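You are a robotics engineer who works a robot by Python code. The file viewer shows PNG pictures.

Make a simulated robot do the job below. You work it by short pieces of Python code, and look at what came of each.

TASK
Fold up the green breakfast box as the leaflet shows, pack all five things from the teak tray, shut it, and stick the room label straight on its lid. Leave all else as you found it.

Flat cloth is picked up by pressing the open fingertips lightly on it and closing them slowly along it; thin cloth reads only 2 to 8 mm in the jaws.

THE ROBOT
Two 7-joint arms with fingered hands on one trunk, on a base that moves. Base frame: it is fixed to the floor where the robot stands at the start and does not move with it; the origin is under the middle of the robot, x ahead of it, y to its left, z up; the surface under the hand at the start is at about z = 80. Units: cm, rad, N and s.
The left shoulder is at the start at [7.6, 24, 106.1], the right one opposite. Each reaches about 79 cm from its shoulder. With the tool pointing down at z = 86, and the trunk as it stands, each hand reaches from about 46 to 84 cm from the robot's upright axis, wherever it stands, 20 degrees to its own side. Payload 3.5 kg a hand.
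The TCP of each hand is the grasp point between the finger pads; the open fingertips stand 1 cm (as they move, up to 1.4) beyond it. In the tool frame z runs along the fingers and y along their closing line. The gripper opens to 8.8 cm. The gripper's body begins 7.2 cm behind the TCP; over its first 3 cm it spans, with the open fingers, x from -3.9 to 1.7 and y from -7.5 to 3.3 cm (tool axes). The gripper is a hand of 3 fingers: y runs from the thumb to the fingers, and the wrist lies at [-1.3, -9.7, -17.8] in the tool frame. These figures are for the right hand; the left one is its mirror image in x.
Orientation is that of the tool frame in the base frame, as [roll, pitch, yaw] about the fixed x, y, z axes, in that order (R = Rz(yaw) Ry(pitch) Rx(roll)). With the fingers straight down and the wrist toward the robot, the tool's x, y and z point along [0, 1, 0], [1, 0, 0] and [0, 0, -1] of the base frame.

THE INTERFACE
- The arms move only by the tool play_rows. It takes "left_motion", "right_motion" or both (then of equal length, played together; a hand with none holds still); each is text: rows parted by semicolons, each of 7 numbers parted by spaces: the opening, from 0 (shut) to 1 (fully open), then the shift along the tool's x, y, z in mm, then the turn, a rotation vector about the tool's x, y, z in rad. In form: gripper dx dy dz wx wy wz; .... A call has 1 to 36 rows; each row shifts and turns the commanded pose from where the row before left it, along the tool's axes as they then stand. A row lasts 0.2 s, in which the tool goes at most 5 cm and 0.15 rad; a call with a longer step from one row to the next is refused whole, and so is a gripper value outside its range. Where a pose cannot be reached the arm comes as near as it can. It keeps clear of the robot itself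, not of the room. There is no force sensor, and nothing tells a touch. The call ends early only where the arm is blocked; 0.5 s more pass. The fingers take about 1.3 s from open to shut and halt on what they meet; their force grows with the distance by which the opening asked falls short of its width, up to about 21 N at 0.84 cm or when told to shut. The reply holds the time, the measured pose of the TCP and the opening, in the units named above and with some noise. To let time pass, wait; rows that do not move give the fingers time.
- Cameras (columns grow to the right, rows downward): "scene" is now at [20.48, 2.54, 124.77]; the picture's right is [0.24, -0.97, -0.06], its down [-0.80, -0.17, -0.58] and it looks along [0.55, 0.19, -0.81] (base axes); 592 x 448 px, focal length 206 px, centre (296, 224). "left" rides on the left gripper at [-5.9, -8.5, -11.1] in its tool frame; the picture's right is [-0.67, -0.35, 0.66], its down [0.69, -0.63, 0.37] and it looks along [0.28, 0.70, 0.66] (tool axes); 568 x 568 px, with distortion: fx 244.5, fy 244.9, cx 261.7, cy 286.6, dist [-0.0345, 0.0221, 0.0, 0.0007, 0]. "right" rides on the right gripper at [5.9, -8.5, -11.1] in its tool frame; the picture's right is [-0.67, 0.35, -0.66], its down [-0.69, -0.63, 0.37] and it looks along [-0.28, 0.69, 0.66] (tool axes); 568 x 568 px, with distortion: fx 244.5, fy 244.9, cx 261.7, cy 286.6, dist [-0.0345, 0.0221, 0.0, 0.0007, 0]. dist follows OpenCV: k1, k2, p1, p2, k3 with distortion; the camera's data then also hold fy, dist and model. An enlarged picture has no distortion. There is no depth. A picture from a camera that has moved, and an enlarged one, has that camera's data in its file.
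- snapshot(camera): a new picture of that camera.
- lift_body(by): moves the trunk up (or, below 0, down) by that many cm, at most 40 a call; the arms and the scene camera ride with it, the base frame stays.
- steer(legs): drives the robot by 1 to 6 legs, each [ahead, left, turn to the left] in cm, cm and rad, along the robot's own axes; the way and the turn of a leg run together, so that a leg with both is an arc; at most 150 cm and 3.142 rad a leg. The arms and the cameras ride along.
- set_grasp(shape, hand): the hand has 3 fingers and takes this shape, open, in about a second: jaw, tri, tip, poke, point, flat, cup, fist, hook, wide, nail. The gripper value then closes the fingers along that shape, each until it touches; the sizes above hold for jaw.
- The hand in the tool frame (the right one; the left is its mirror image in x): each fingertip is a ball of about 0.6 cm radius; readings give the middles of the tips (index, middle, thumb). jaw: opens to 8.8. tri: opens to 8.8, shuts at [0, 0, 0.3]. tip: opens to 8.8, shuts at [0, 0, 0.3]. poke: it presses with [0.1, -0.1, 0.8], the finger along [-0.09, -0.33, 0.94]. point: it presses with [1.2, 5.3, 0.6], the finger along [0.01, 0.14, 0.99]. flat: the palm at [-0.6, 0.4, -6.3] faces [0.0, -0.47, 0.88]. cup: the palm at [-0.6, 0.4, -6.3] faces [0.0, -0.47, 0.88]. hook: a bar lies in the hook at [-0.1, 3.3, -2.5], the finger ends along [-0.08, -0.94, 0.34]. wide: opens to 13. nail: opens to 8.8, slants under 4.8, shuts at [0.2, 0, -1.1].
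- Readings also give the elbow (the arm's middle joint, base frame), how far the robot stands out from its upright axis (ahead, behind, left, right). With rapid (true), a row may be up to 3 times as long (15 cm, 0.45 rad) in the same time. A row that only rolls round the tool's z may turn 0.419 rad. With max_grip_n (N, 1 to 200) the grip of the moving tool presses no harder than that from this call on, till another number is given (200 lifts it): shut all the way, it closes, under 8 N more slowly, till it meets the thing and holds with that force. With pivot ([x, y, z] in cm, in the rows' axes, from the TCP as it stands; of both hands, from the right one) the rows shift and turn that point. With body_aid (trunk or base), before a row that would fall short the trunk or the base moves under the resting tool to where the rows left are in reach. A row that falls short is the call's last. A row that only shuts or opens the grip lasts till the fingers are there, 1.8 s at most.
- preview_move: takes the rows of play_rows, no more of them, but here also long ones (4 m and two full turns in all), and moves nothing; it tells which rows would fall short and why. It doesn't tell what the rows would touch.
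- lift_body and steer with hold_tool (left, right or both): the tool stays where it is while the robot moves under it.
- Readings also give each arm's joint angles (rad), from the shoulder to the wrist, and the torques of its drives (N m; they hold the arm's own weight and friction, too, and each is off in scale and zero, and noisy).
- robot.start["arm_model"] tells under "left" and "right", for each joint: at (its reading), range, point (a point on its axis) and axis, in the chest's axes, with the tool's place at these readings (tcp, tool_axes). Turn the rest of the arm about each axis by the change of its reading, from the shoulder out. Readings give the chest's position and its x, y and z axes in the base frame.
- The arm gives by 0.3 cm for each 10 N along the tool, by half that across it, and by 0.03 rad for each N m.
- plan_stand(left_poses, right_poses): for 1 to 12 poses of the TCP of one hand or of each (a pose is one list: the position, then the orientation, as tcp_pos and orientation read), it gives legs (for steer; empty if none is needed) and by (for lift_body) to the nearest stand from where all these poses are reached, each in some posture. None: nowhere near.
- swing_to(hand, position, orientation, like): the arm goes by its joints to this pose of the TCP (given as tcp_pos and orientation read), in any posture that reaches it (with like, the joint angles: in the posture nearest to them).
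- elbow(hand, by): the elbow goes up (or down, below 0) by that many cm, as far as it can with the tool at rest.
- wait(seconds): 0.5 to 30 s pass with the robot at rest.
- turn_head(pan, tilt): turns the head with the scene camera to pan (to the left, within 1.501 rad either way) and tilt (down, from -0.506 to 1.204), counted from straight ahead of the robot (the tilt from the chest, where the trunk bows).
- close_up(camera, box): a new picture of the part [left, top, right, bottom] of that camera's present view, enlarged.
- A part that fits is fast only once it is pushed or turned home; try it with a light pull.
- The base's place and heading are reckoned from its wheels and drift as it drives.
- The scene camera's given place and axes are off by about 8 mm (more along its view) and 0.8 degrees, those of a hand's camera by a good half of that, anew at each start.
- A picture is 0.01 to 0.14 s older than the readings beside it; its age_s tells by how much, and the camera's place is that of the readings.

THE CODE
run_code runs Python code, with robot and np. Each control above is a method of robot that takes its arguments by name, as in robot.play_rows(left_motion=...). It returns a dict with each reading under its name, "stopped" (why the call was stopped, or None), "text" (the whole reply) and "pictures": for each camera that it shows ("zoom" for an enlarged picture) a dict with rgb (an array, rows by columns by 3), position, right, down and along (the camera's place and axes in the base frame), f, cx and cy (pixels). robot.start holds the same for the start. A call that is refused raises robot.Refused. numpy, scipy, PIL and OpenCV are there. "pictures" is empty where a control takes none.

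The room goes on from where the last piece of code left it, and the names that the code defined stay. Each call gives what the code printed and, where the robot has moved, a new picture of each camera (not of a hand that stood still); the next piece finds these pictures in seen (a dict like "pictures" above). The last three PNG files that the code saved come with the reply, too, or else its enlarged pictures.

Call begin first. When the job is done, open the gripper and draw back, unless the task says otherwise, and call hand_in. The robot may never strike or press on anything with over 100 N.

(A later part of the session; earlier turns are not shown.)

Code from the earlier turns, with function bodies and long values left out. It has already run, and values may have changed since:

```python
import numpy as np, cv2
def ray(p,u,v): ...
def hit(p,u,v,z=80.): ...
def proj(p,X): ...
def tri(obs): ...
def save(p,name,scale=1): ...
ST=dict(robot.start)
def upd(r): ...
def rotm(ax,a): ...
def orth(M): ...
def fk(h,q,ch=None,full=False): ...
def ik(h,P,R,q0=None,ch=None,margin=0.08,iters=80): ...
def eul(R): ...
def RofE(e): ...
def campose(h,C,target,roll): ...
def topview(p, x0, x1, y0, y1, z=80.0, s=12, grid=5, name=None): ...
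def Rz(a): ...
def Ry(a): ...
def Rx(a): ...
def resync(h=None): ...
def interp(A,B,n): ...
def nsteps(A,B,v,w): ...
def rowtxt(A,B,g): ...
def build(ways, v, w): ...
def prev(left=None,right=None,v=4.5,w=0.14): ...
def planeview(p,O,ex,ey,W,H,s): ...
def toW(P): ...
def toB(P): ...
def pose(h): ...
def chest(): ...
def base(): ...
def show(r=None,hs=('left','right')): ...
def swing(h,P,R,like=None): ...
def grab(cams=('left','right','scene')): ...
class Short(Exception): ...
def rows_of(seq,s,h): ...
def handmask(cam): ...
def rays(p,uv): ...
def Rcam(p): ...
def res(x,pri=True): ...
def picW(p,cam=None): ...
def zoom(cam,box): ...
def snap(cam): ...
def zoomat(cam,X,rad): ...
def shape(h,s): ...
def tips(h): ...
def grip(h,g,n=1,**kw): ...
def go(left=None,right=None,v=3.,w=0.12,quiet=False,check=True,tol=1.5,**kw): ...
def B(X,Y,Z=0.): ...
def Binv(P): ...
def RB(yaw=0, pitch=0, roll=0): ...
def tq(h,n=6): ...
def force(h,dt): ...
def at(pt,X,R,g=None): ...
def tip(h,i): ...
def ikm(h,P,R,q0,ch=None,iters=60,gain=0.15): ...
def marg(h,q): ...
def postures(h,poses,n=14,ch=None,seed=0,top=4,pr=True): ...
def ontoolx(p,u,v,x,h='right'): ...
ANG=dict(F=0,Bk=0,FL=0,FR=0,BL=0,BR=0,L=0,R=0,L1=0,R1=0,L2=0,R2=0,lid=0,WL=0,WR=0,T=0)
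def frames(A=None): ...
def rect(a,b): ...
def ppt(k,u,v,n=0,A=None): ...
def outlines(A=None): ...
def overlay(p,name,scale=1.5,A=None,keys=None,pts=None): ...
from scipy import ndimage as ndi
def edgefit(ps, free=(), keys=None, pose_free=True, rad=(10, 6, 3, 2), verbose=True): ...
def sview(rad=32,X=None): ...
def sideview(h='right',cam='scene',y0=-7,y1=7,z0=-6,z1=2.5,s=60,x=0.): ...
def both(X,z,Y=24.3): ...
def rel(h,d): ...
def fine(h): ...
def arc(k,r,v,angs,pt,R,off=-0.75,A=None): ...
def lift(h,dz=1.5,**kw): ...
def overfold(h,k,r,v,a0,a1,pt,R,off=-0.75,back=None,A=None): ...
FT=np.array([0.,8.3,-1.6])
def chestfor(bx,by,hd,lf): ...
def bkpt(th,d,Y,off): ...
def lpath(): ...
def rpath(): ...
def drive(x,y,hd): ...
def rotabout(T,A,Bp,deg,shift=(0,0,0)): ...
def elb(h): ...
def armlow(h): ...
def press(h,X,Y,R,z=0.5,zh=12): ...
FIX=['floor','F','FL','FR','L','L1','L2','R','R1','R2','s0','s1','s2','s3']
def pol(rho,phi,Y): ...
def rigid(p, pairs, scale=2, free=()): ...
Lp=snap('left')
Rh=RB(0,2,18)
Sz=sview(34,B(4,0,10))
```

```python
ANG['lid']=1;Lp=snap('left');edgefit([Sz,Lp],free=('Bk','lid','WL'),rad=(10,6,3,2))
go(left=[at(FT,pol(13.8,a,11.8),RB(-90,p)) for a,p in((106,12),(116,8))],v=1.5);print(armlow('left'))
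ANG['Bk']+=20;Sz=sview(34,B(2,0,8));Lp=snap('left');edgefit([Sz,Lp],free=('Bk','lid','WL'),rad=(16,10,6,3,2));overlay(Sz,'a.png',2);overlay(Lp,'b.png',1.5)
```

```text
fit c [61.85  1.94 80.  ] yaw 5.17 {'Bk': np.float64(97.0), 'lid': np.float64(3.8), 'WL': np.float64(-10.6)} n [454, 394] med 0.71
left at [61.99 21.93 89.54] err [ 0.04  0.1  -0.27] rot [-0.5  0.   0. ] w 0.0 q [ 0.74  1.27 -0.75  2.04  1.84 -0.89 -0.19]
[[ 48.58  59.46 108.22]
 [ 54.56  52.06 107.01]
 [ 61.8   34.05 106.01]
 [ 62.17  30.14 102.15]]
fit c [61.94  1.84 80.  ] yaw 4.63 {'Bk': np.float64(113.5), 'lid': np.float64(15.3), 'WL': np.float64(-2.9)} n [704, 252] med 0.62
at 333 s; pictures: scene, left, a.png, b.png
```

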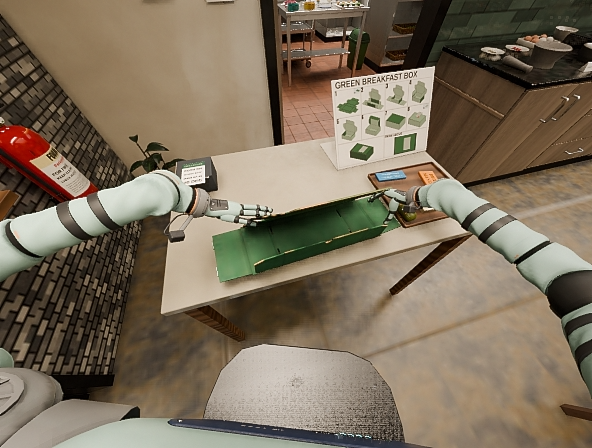

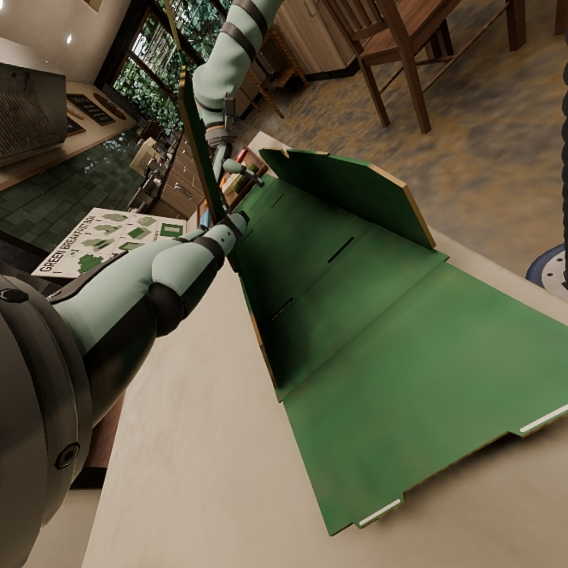

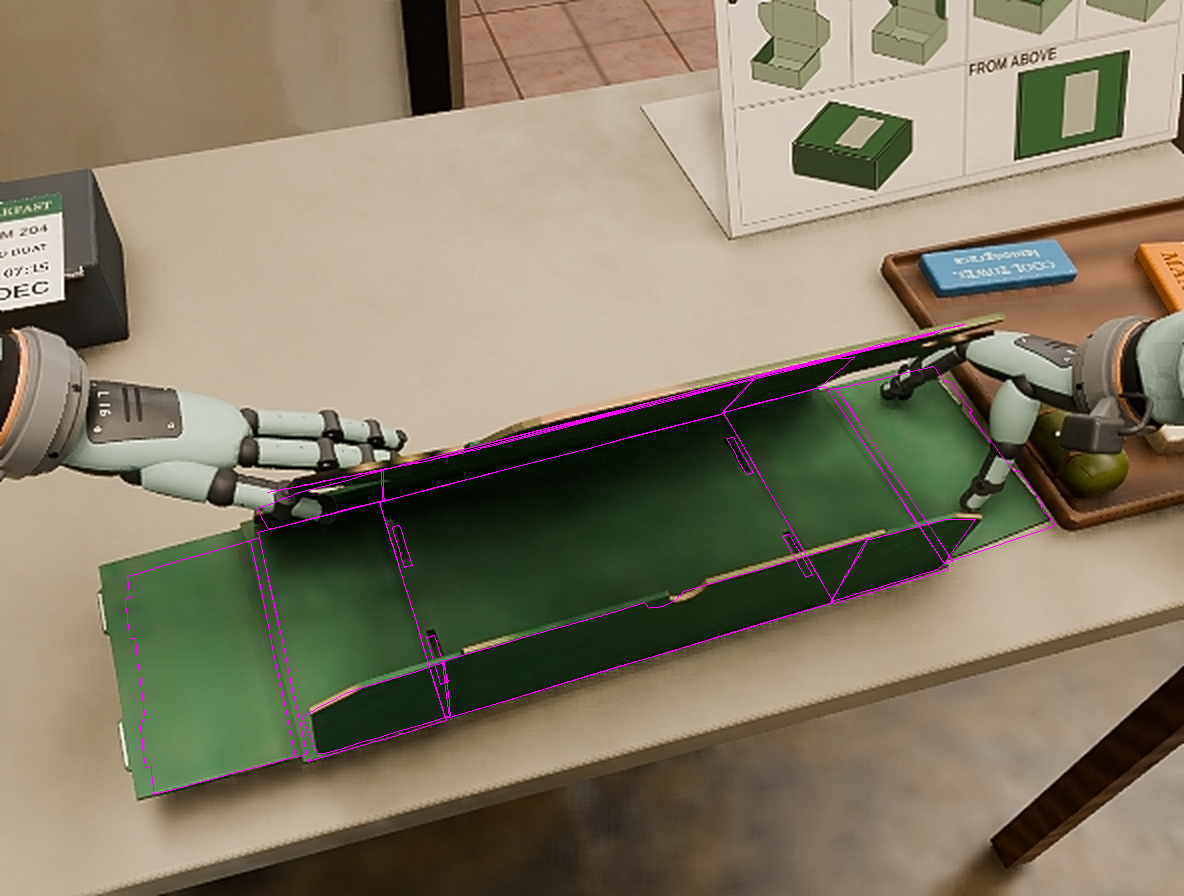

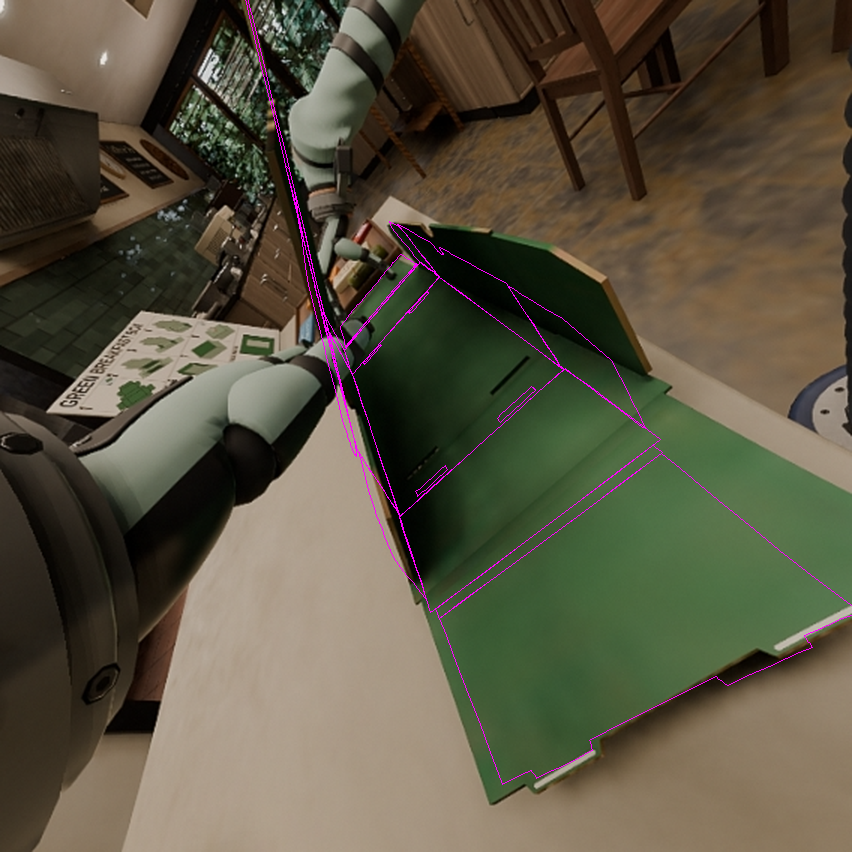

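```python
go(left=[at(FT,pol(12.6,118,12.0),RB(-90,8)),at(FT,pol(12.3,124,12.0),RB(-90,5))],v=1.0);print(armlow('left'))
Sz=sview(34,B(2,0,8));Lp=snap('left');edgefit([Sz,Lp],keys=FIX,rad=(16,10,6,3,2))
ANG.update(Bk=126,lid=8,WL=0);edgefit([Sz,Lp],free=('Bk','lid'),pose_free=False,rad=(10,6,3,2));overlay(Sz,'a.png',2);overlay(Lp,'b.png',1.5);overlay(snap('right'),'c.png',1.5)
```

```text
left at [61.39 22.12 87.69] err [ 0.01  0.13 -0.34] rot [-0.6 -0.1  0.2] w 0.0 q [ 0.75  1.25 -0.79  2.04  1.78 -0.92 -0.14]
[[ 48.81  59.03 107.7 ]
 [ 54.59  51.51 106.21]
 [ 61.4   33.37 104.76]
 [ 61.73  29.68 100.7 ]]
fit c [61.24  1.97 80.  ] yaw 7.14 {} n [346, 224] med 0.73
fit c [61.24  1.97 80.  ] yaw 7.14 {'Bk': np.float64(125.1), 'lid': np.float64(7.3)} n [639, 398] med 0.75
at 339 s; pictures: scene, left, a.png, b.png, c.png
```

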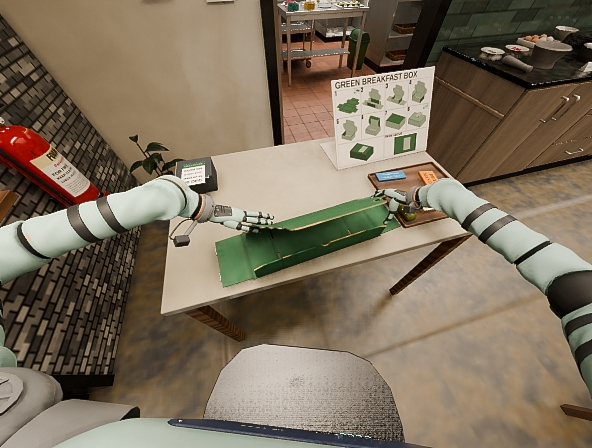

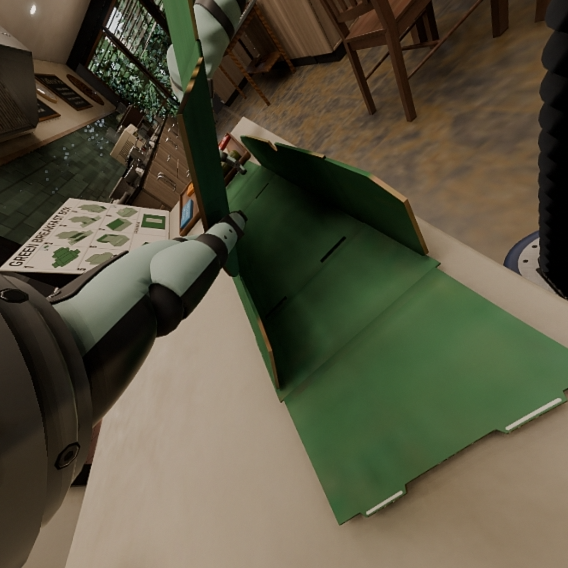

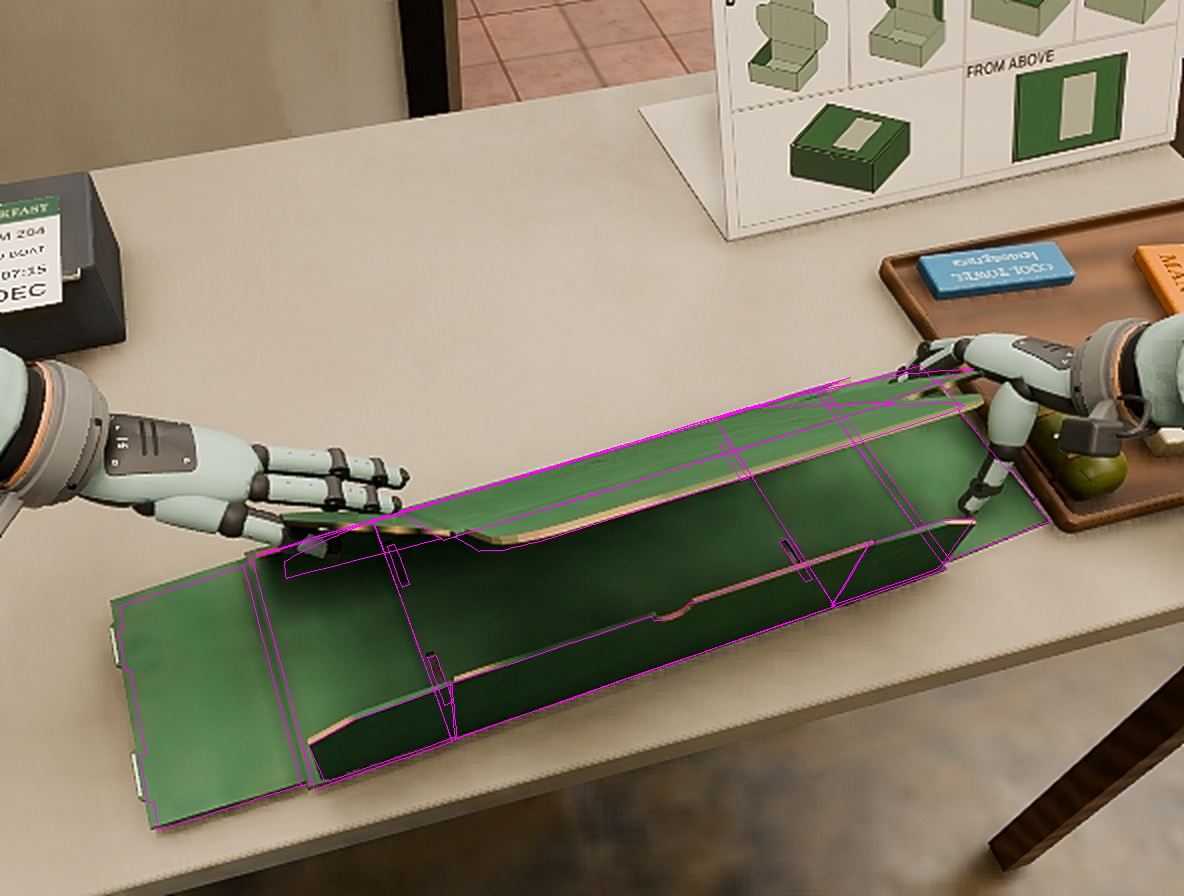

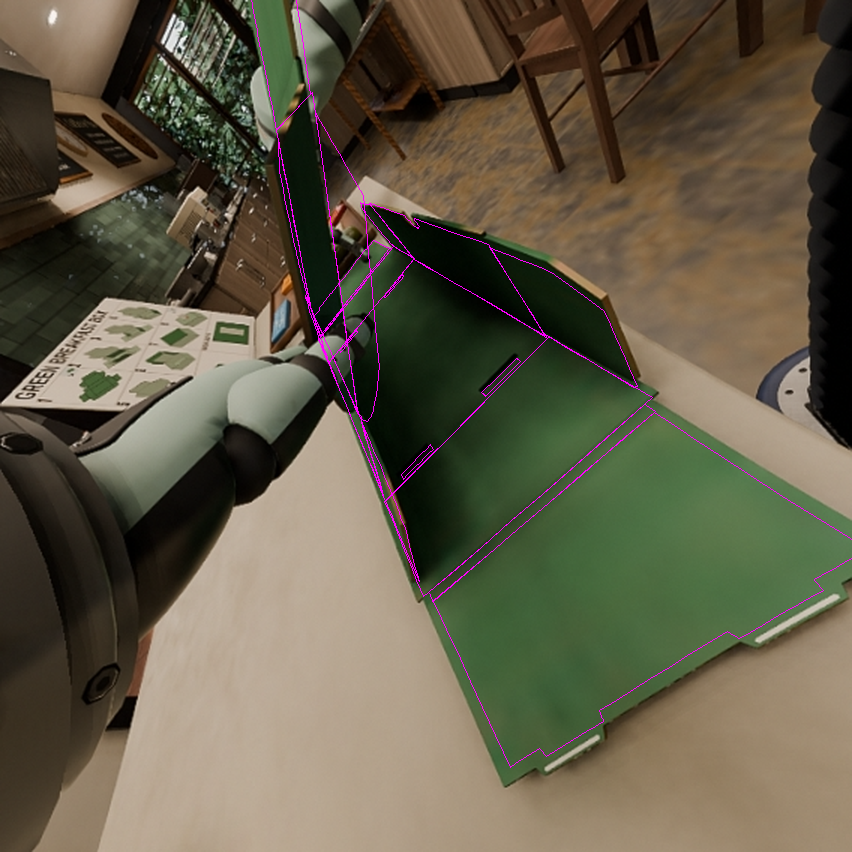

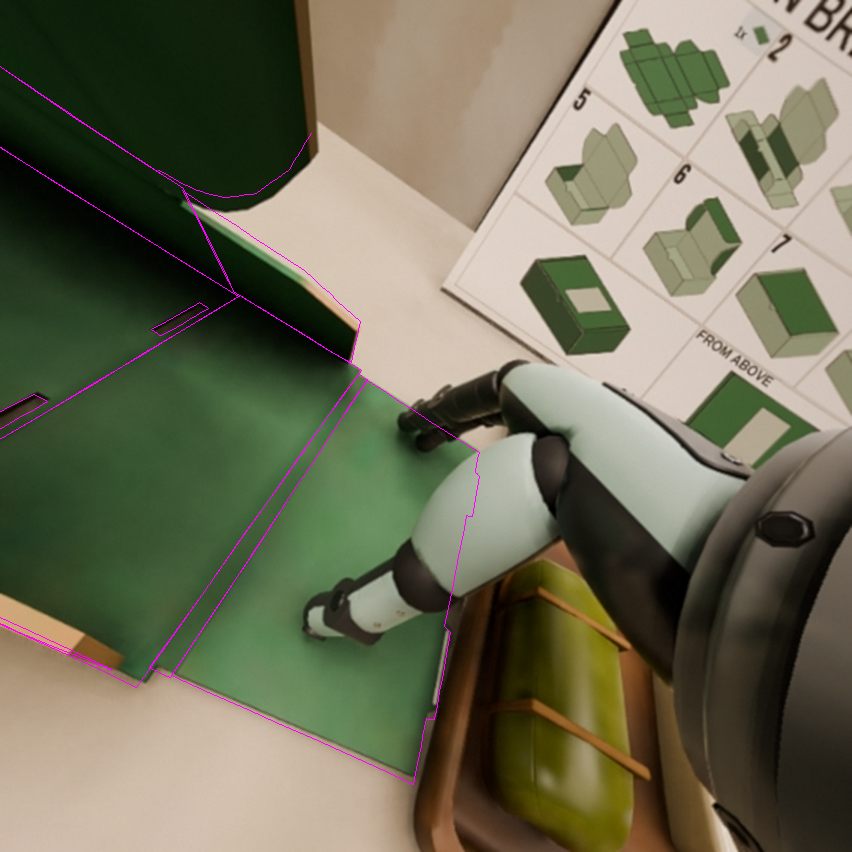

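```python
p=Binv(pose('left')[0]+pose('left')[1]@FT);print(p,np.degrees(np.arctan2(p[2]-.15,p[0]-7.95)),np.hypot(p[0]-7.95,p[2]))
go(left=[at(FT,pol(11.4,129,12.3),RB(-90,5))],v=1.0)
Sz=sview(34,B(2,0,8));Lp=snap('left');Rp=snap('right');edgefit([Sz,Lp,Rp],keys=FIX,rad=(10,6,3,2))
ANG.update(Bk=134,lid=8,WL=-15);edgefit([Sz,Lp,Rp],free=('Bk','lid','WL'),pose_free=False,rad=(10,6,3,2));overlay(Sz,'b.png',1.5);overlay(Rp,'c.png',1.3)
go(left=[at(FT,pol(r_,a,12.5),RB(-90,p_)) for r_,a,p_ in((11.6,118,6),(12,106,10),(12.3,94,12),(12.5,82,15),(12.8,68,18))],v=1.5)
ANG.update(Bk=88,lid=0,WL=0);Sz=sview(34,B(4,0,10));Lp=snap('left');Rp=snap('right');edgefit([Sz,Lp,Rp],free=('Bk','lid','WL'),rad=(16,10,6,3,2));overlay(Sz,'a.png',2)
```

```text
[ 2.31 11.87 10.09] 119.55164923080098 11.558460448310697
left at [59.5  22.2  86.27] err [ 0.02 -0.14 -0.42] rot [-0.3  0.   0.4] w 0.0 q [ 0.69  1.26 -0.81  2.12  1.63 -0.87 -0.02]
fit c [61.04  1.96 80.  ] yaw 7.51 {} n [346, 275, 73] med 0.70
fit c [61.06  2.01 80.  ] yaw 7.51 {'Bk': np.float64(133.4), 'lid': np.float64(6.6), 'WL': np.float64(-12.0)} n [516, 446, 104] med 0.74
left at [70.8  23.4  87.83] err [-0.29 -0.   -0.1 ] rot [-0.   0.1 -0.3] w 0.0 q [ 0.68  1.11 -0.62  1.64  2.16 -0.94 -0.67]
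fit c [61.    2.07 80.  ] yaw 7.73 {'Bk': np.float64(87.3), 'lid': np.float64(-2.0), 'WL': np.float64(-13.0)} n [658, 383, 136] med 0.70
at 348 s; pictures: scene, left, b.png, c.png, a.png
```

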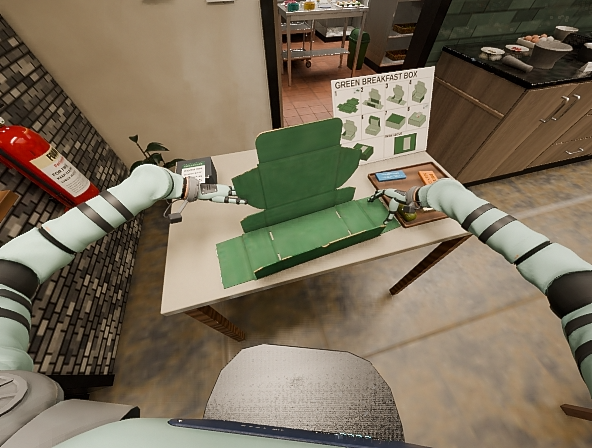

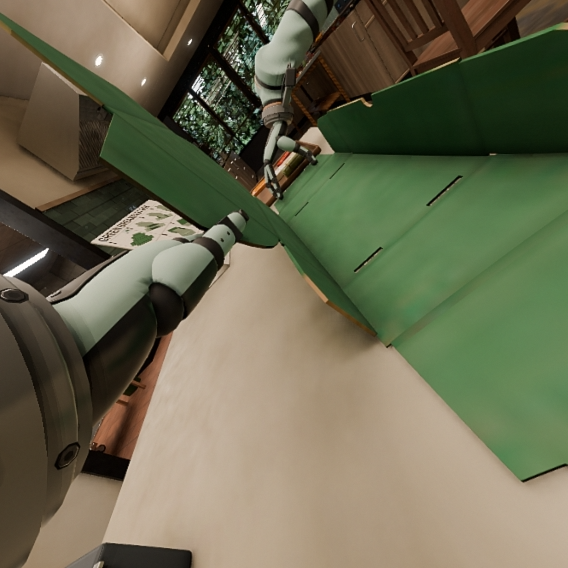

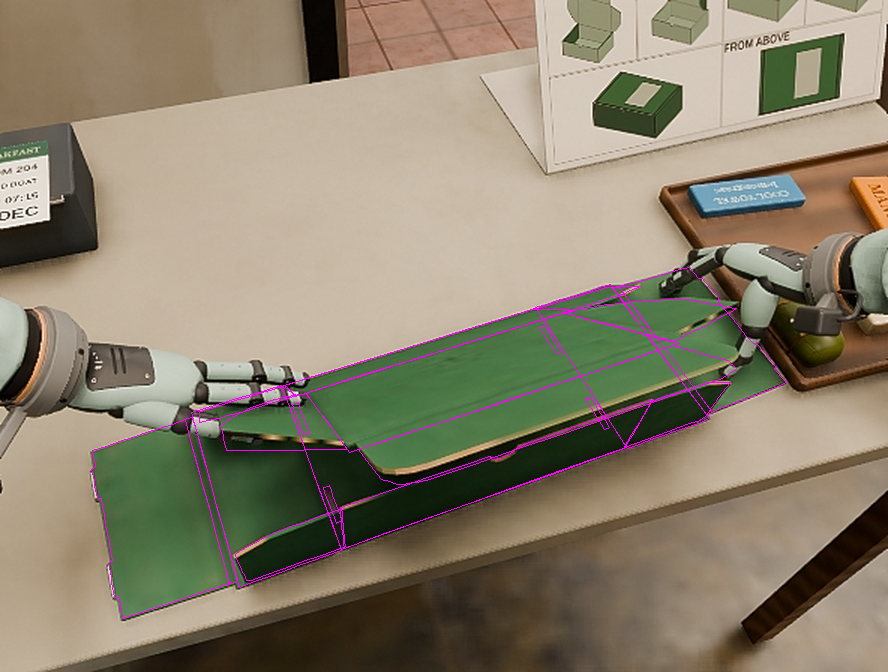

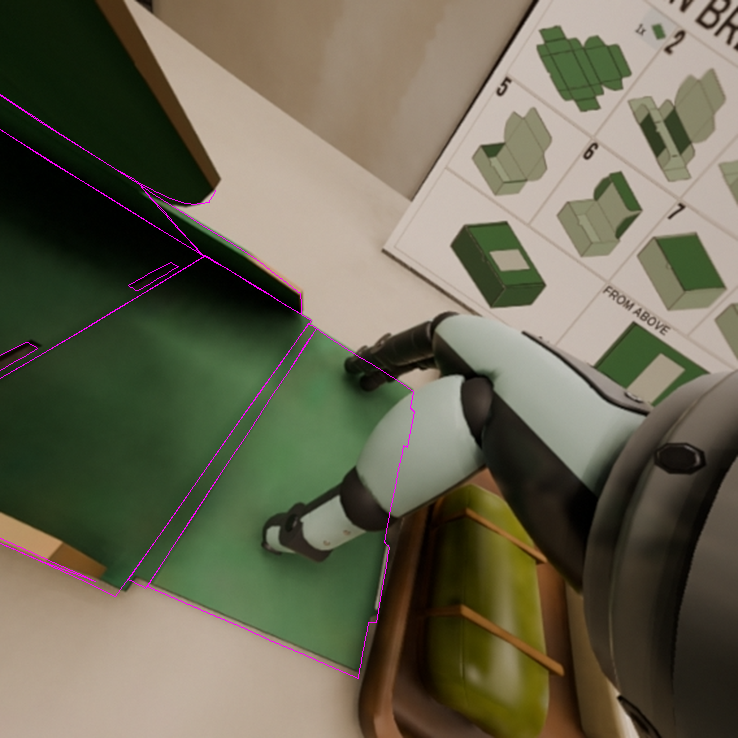

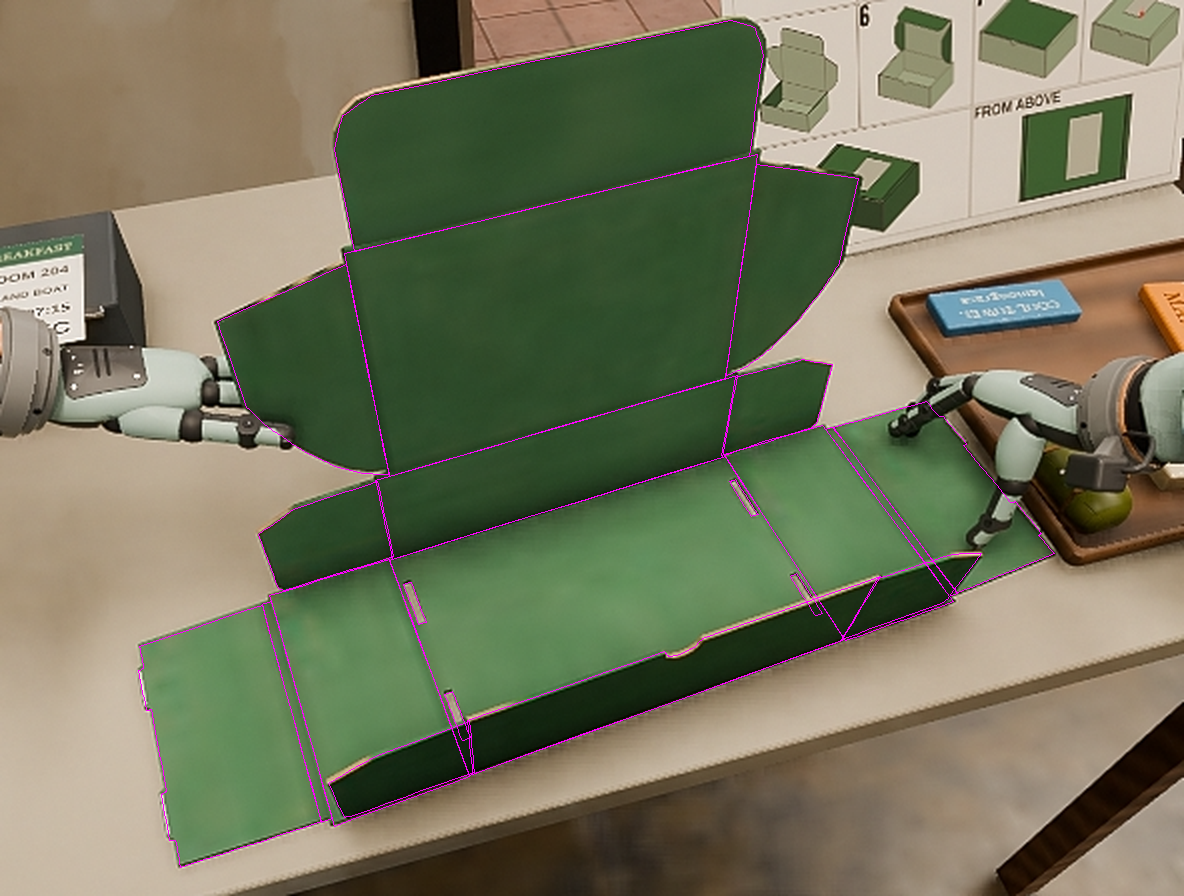

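```python
go(left=[at(FT,pol(12.8,72,17),RB(-90,18)),at(FT,B(12,24,12),RB(-85,10))],v=1.5)
lift('right',4,v=1.5)
go(right=[(B(-1,-24,13),RB(10,2,5)),(B(-1.5,-2,13),RB(40,2))])
ANG.update(Bk=88,lid=0,WL=0);Sz=sview(34,B(4,0,10));Lp=snap('left');edgefit([Sz,Lp],free=('Bk','lid','WL','F'),rad=(10,6,3,2))
press('right',-0.3,-2,RB(40,2));print(Binv(tips('right')))
Sz=sview(34,B(4,0,10));Lp=snap('left');edgefit([Sz,Lp],free=('Bk','lid','WL'),rad=(6,3,2));overlay(Sz,'a.png',2)
```

```text
left at [67.94 35.09 88.65] err [ 0.02 -0.08 -0.33] rot [-0.1 -0.2 -0.2] w 0.0 q [ 0.42  1.44 -0.48  1.79  2.29 -0.91 -0.71]
right at [60.01 -0.14 93.02] err [ 0.23 -0.03  0.02] rot [-0.   0.1 -0.5] w 8.34 q [ 1.19  0.81 -0.96  1.83  1.63 -1.21  0.37]
fit c [61.01  2.1  80.  ] yaw 7.56 {'Bk': np.float64(94.9), 'lid': np.float64(-7.8), 'WL': np.float64(-3.2), 'F': np.float64(85.3)} n [575, 367] med 0.62
right at [61.27 -0.04 81.12] err [ 0.29 -0.11  0.62] rot [-0.  -0.3 -0.2] w 8.31 q [ 1.01  0.66 -1.03  1.61  1.42 -1.01  0.14]
[[ 3.47  1.47  1.03]
 [ 4.42  0.36  0.96]
 [-3.96 -5.42  0.83]]
fit c [61.04  2.12 80.  ] yaw 7.63 {'Bk': np.float64(95.6), 'lid': np.float64(-8.5), 'WL': np.float64(-4.2)} n [470, 347] med 0.65
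at 361 s; pictures: scene, right, left, a.png
```

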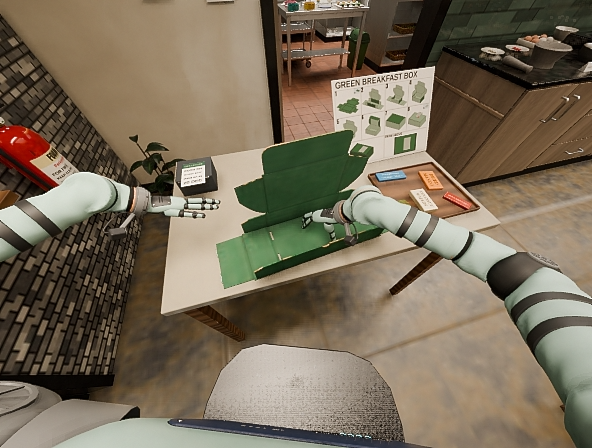

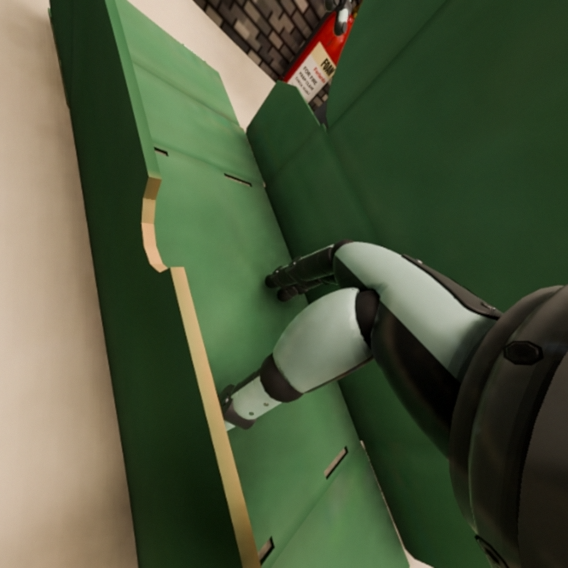

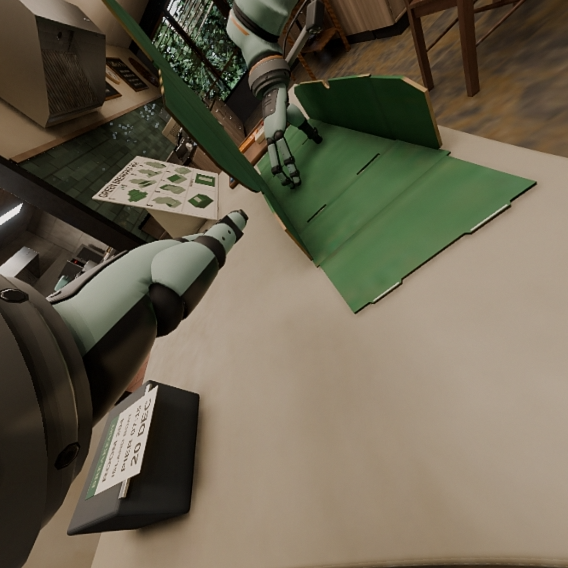

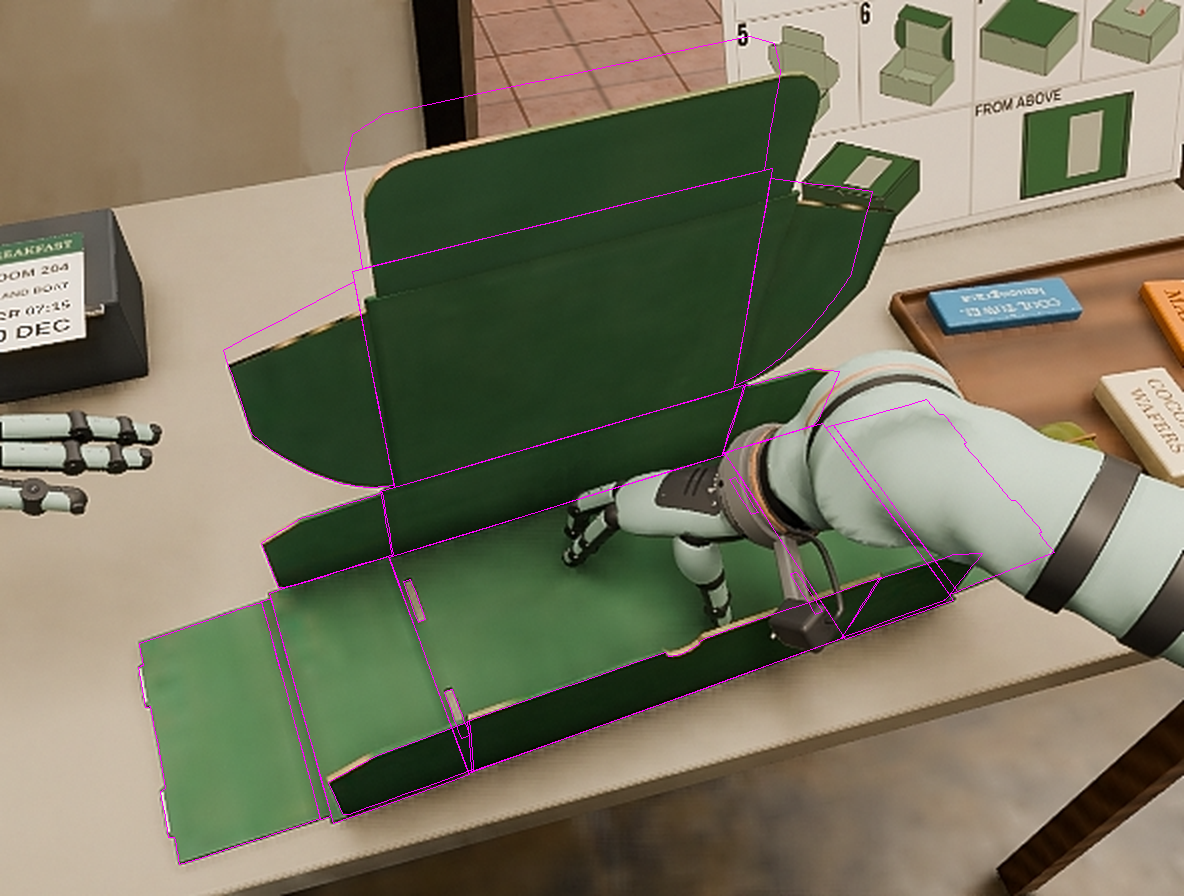

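```python
def gmaps(p):
    im=np.asarray(p['rgb']).astype(np.float32);g=(im[...,1]-(im[...,0]+im[...,2])/2)/(im.sum(-1)/3+15)
    g=ndi.gaussian_filter(g,1.0);gy,gx=np.gradient(g)
    l=ndi.gaussian_filter(np.log(im.sum(-1)/3+12),1.0);ly,lx=np.gradient(l)
    return gx,gy,lx*0.4,ly*0.4
def score(ps,G,keys,A):
    O=outlines(A);S=[];T=[]
    for k in keys:
        P=O[k]
        for a,b in zip(P,np.roll(P,-1,0)):
            n=max(1,int(np.linalg.norm(b-a)/0.5));t=(np.arange(n)+.5)/n;S.append(a+(b-a)*t[:,None]);T.append(np.tile((b-a)/np.linalg.norm(b-a),(n,1)))
    S=np.vstack(S);T=np.vstack(T);tot=0
    for p,g in zip(ps,G):
        ok=((S-p['position'])@p['along'])>3
        if not ok.any(): continue
        uv=proj(p,S[ok]);t=proj(p,S[ok]+.05*T[ok])-uv;t/=np.linalg.norm(t,axis=1)[:,None]+1e-9
        m=[ndi.map_coordinates(x,[uv[:,1],uv[:,0]],order=1) for x in g]
        e=np.maximum(np.abs(-m[0]*t[:,1]+m[1]*t[:,0]),np.abs(-m[2]*t[:,1]+m[3]*t[:,0]))
        tot+=np.minimum(e,0.06).sum()
    return tot
def scan(ps,k,lo,hi,keys=None,step=1.):
    G=[gmaps(p) for p in ps];a=np.arange(lo,hi+.1,step);s=np.array([score(ps,G,keys or [k],{k:x}) for x in a])
    ANG[k]=float(a[s.argmax()]);print(k,ANG[k],'score %.1f / med %.1f'%(s.max(),np.median(s)),end='; ');return ANG[k]
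def fitback(ps,ears=('BL','BR')):
    scan(ps,'Bk',70,110,['Bk']+list(ears));scan(ps,'lid',-45,30,['lid','T']);print()
fitback([Sz,Lp])
def backbend(phi):
    R=RB(-75,10)
    go(left=[at(FT,B(1,22,13),R),at(FT,pol(13,112,9.5),R)],quiet=True)
    go(left=[at(FT,pol(13,a,9.5),R) for a in list(np.arange(102,phi,-10))+[phi]],v=1.5,quiet=True)
    S_=sview(34,B(6,0,10));scan([S_],'Bk',30,100,['Bk','BL','BR']);scan([S_],'lid',-45,30,['lid','T']);print('pushed')
    go(left=[at(FT,pol(13,a,9.5),R) for a in list(np.arange(phi,112,12))+[112]],v=2,quiet=True)
    S_=sview(34,B(4,0,10));fitback([S_]);return S_
go(left=[at(FT,B(6,25,13),RB(-80,10))],quiet=True)
Sz=backbend(72);overlay(Sz,'a.png',2)
```

```text
Bk 95.0 score 16.8 / med 12.1; lid 1.0 score 13.1 / med 8.2; 
Bk 65.0 score 6.6 / med 4.6; lid 1.0 score 5.2 / med 2.1; pushed
Bk 110.0 score 7.4 / med 6.1; lid 20.0 score 6.2 / med 2.2;
at 371 s; pictures: scene, right, left, a.png
```

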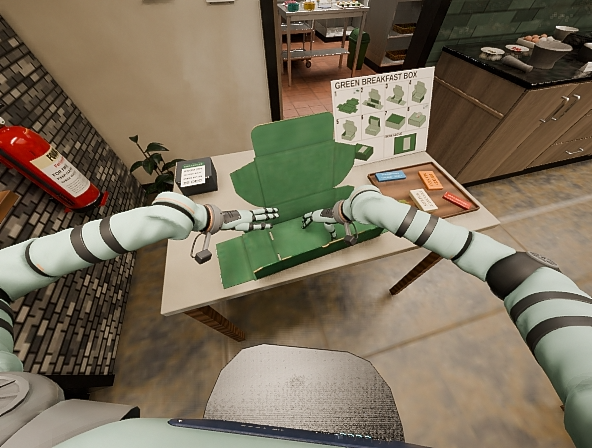

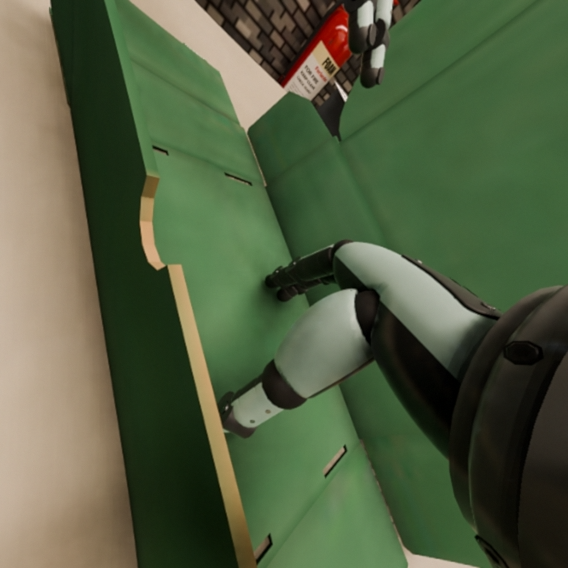

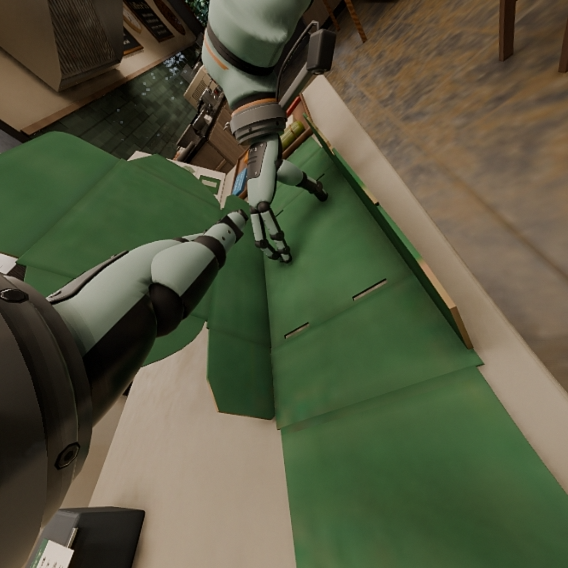

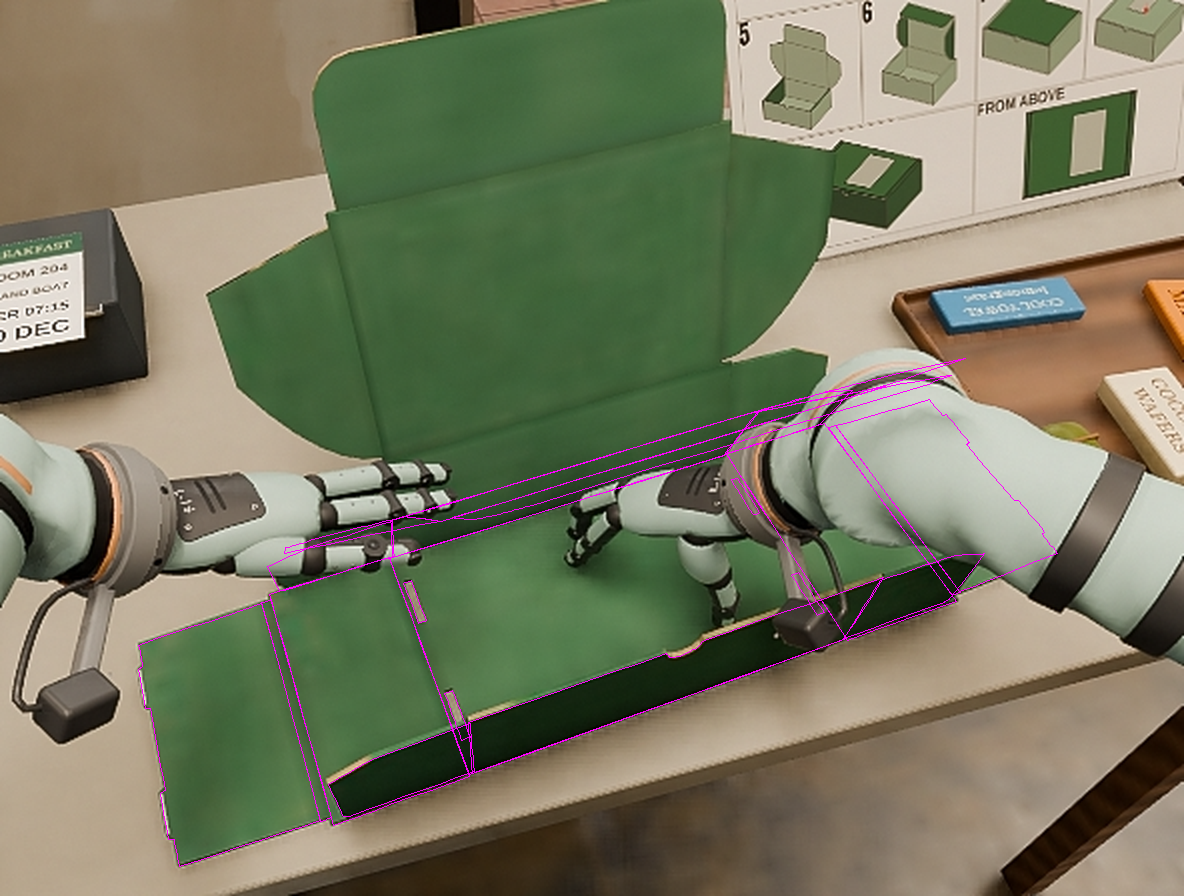

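```python
Lp=snap('left');Rp=snap('right');ANG.update(lid=0)
scan([Sz,Lp,Rp],'Bk',60,100,['Bk','BL','BR','lid','T','WL','WR']);edgefit([Sz,Lp,Rp],free=('Bk','lid','WL'),rad=(4,3,2));overlay(Sz,'a.png',1.5);overlay(Lp,'b.png',1.5)
```

```text
Bk 77.0 score 40.9 / med 28.1; fit c [61.05  2.1  80.  ] yaw 7.30 {'Bk': np.float64(77.4), 'lid': np.float64(0.3), 'WL': np.float64(-7.2)} n [492, 447, 175] med 0.68
at 373 s; pictures: a.png, b.png
```

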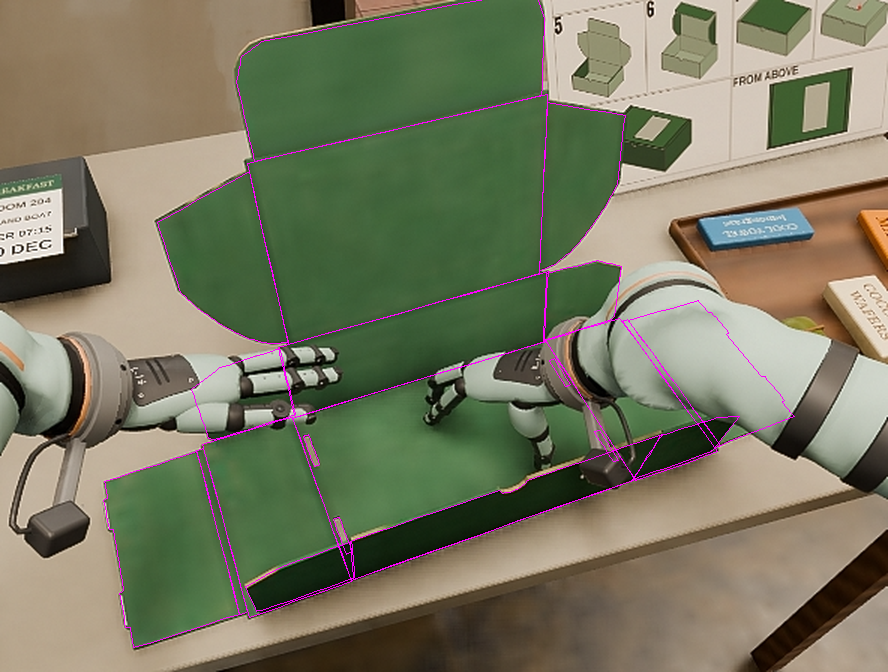

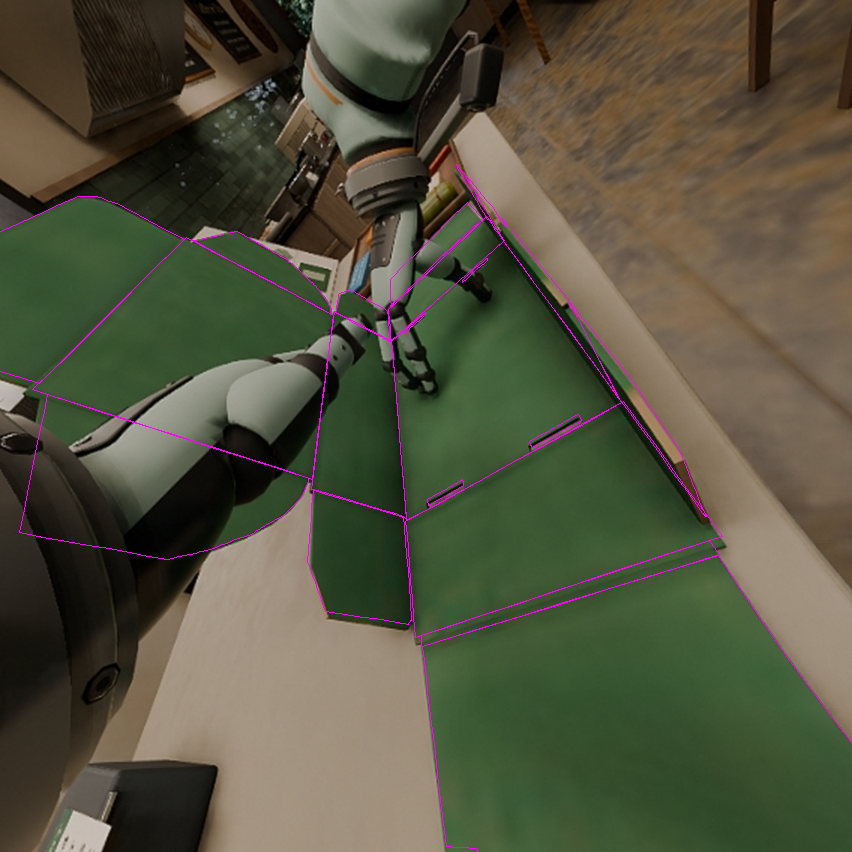

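```python
BACK=['Bk','BL','BR','lid','T','WL','WR']
def fitb(lo=60,hi=115):
    ps=[sview(34,B(4,0,10)),snap('left'),snap('right')];ANG['lid']=0
    scan(ps,'Bk',lo,hi,BACK);edgefit(ps,free=('Bk','lid','WL'),rad=(4,3,2));return ps[0]
R_=RB(-98,15)
go(left=[at(FT,B(3,23,13),RB(-80,12)),at(FT,pol(13.5,58,23),R_),at(FT,pol(13.5,60,13.5),R_)],quiet=True)
def fwdbend(phi,start=60):
    go(left=[at(FT,pol(13.5,a,13.5),R_) for a in list(np.arange(start,phi,10))+[phi]],v=1.5,quiet=True);fitb()
    go(left=[at(FT,pol(13.5,a,13.5),R_) for a in list(np.arange(phi,start,-12))+[start]],v=1.5,quiet=True);return fitb()
Sz=fwdbend(92);overlay(Sz,'a.png',1.5)
```

```text
Bk 106.0 score 44.9 / med 27.7; fit c [61.35  1.97 80.  ] yaw 7.08 {'Bk': np.float64(108.5), 'lid': np.float64(-2.9), 'WL': np.float64(-6.2)} n [399, 570, 204] med 0.69
Bk 95.0 score 40.3 / med 29.5; fit c [61.44  2.01 80.  ] yaw 7.16 {'Bk': np.float64(95.4), 'lid': np.float64(0.6), 'WL': np.float64(-4.9)} n [335, 512, 301] med 0.73
at 386 s; pictures: scene, left, a.png
```

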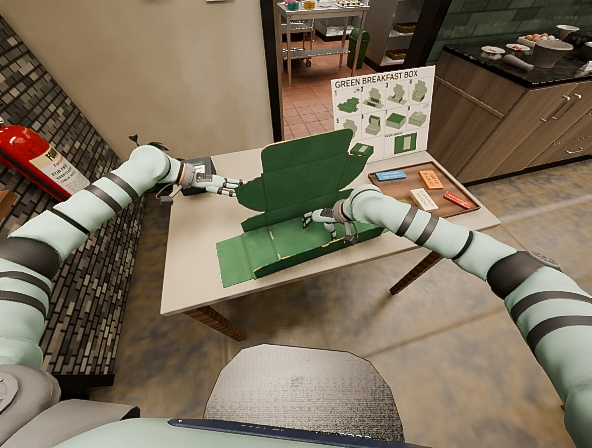

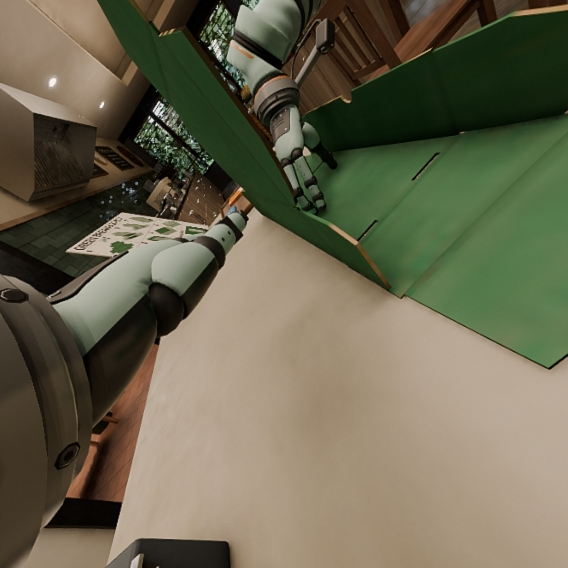

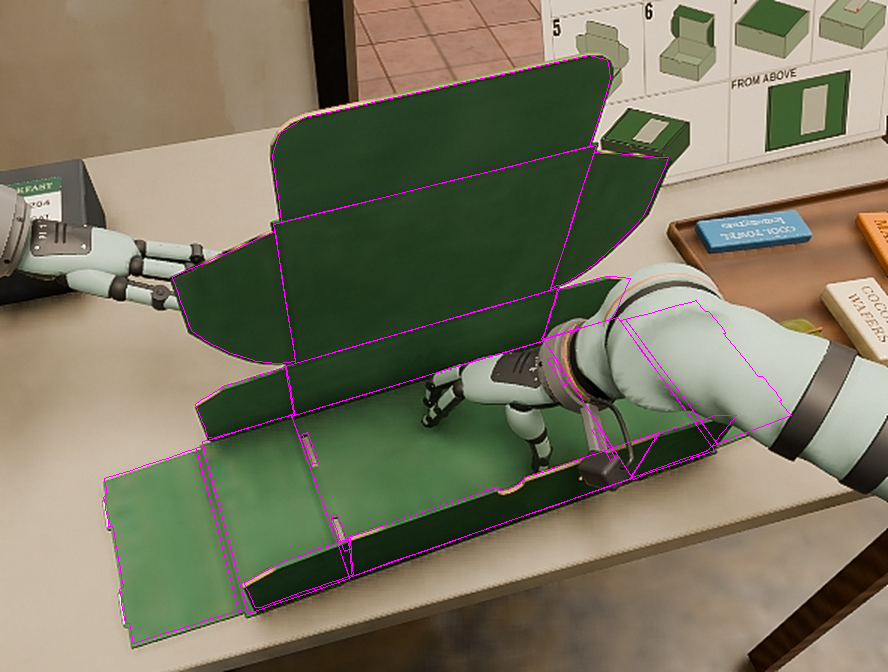

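```python
R=RB(-75,10)
go(left=[at(FT,pol(13.5,62,24),R_),at(FT,B(3,25,13),RB(-85,12)),at(FT,B(1,22,13),R),at(FT,pol(13,112,9.5),R)],quiet=True);fine('left')
go(left=[at(FT,pol(13,a,9.5),R) for a in(104,99,96,95)],v=0.5)
go(left=[at(FT,pol(13,112,9.5),R),at(FT,B(1,22,12),R)],quiet=True)
Sz=fitb();overlay(Sz,'a.png',1.5)
```

```text
left at [63.97 19.64 90.11] err [-0.07  0.04  0.03] rot [-0.   0.2 -0.2] w 0.0 q [ 0.76  1.22 -0.76  2.1   1.41 -0.87  0.37]
Bk 88.0 score 42.5 / med 25.6; fit c [61.25  2.13 80.  ] yaw 7.02 {'Bk': np.float64(88.1), 'lid': np.float64(-0.5), 'WL': np.float64(-5.6)} n [504, 577, 276] med 0.77
at 399 s; pictures: scene, left, a.png
```

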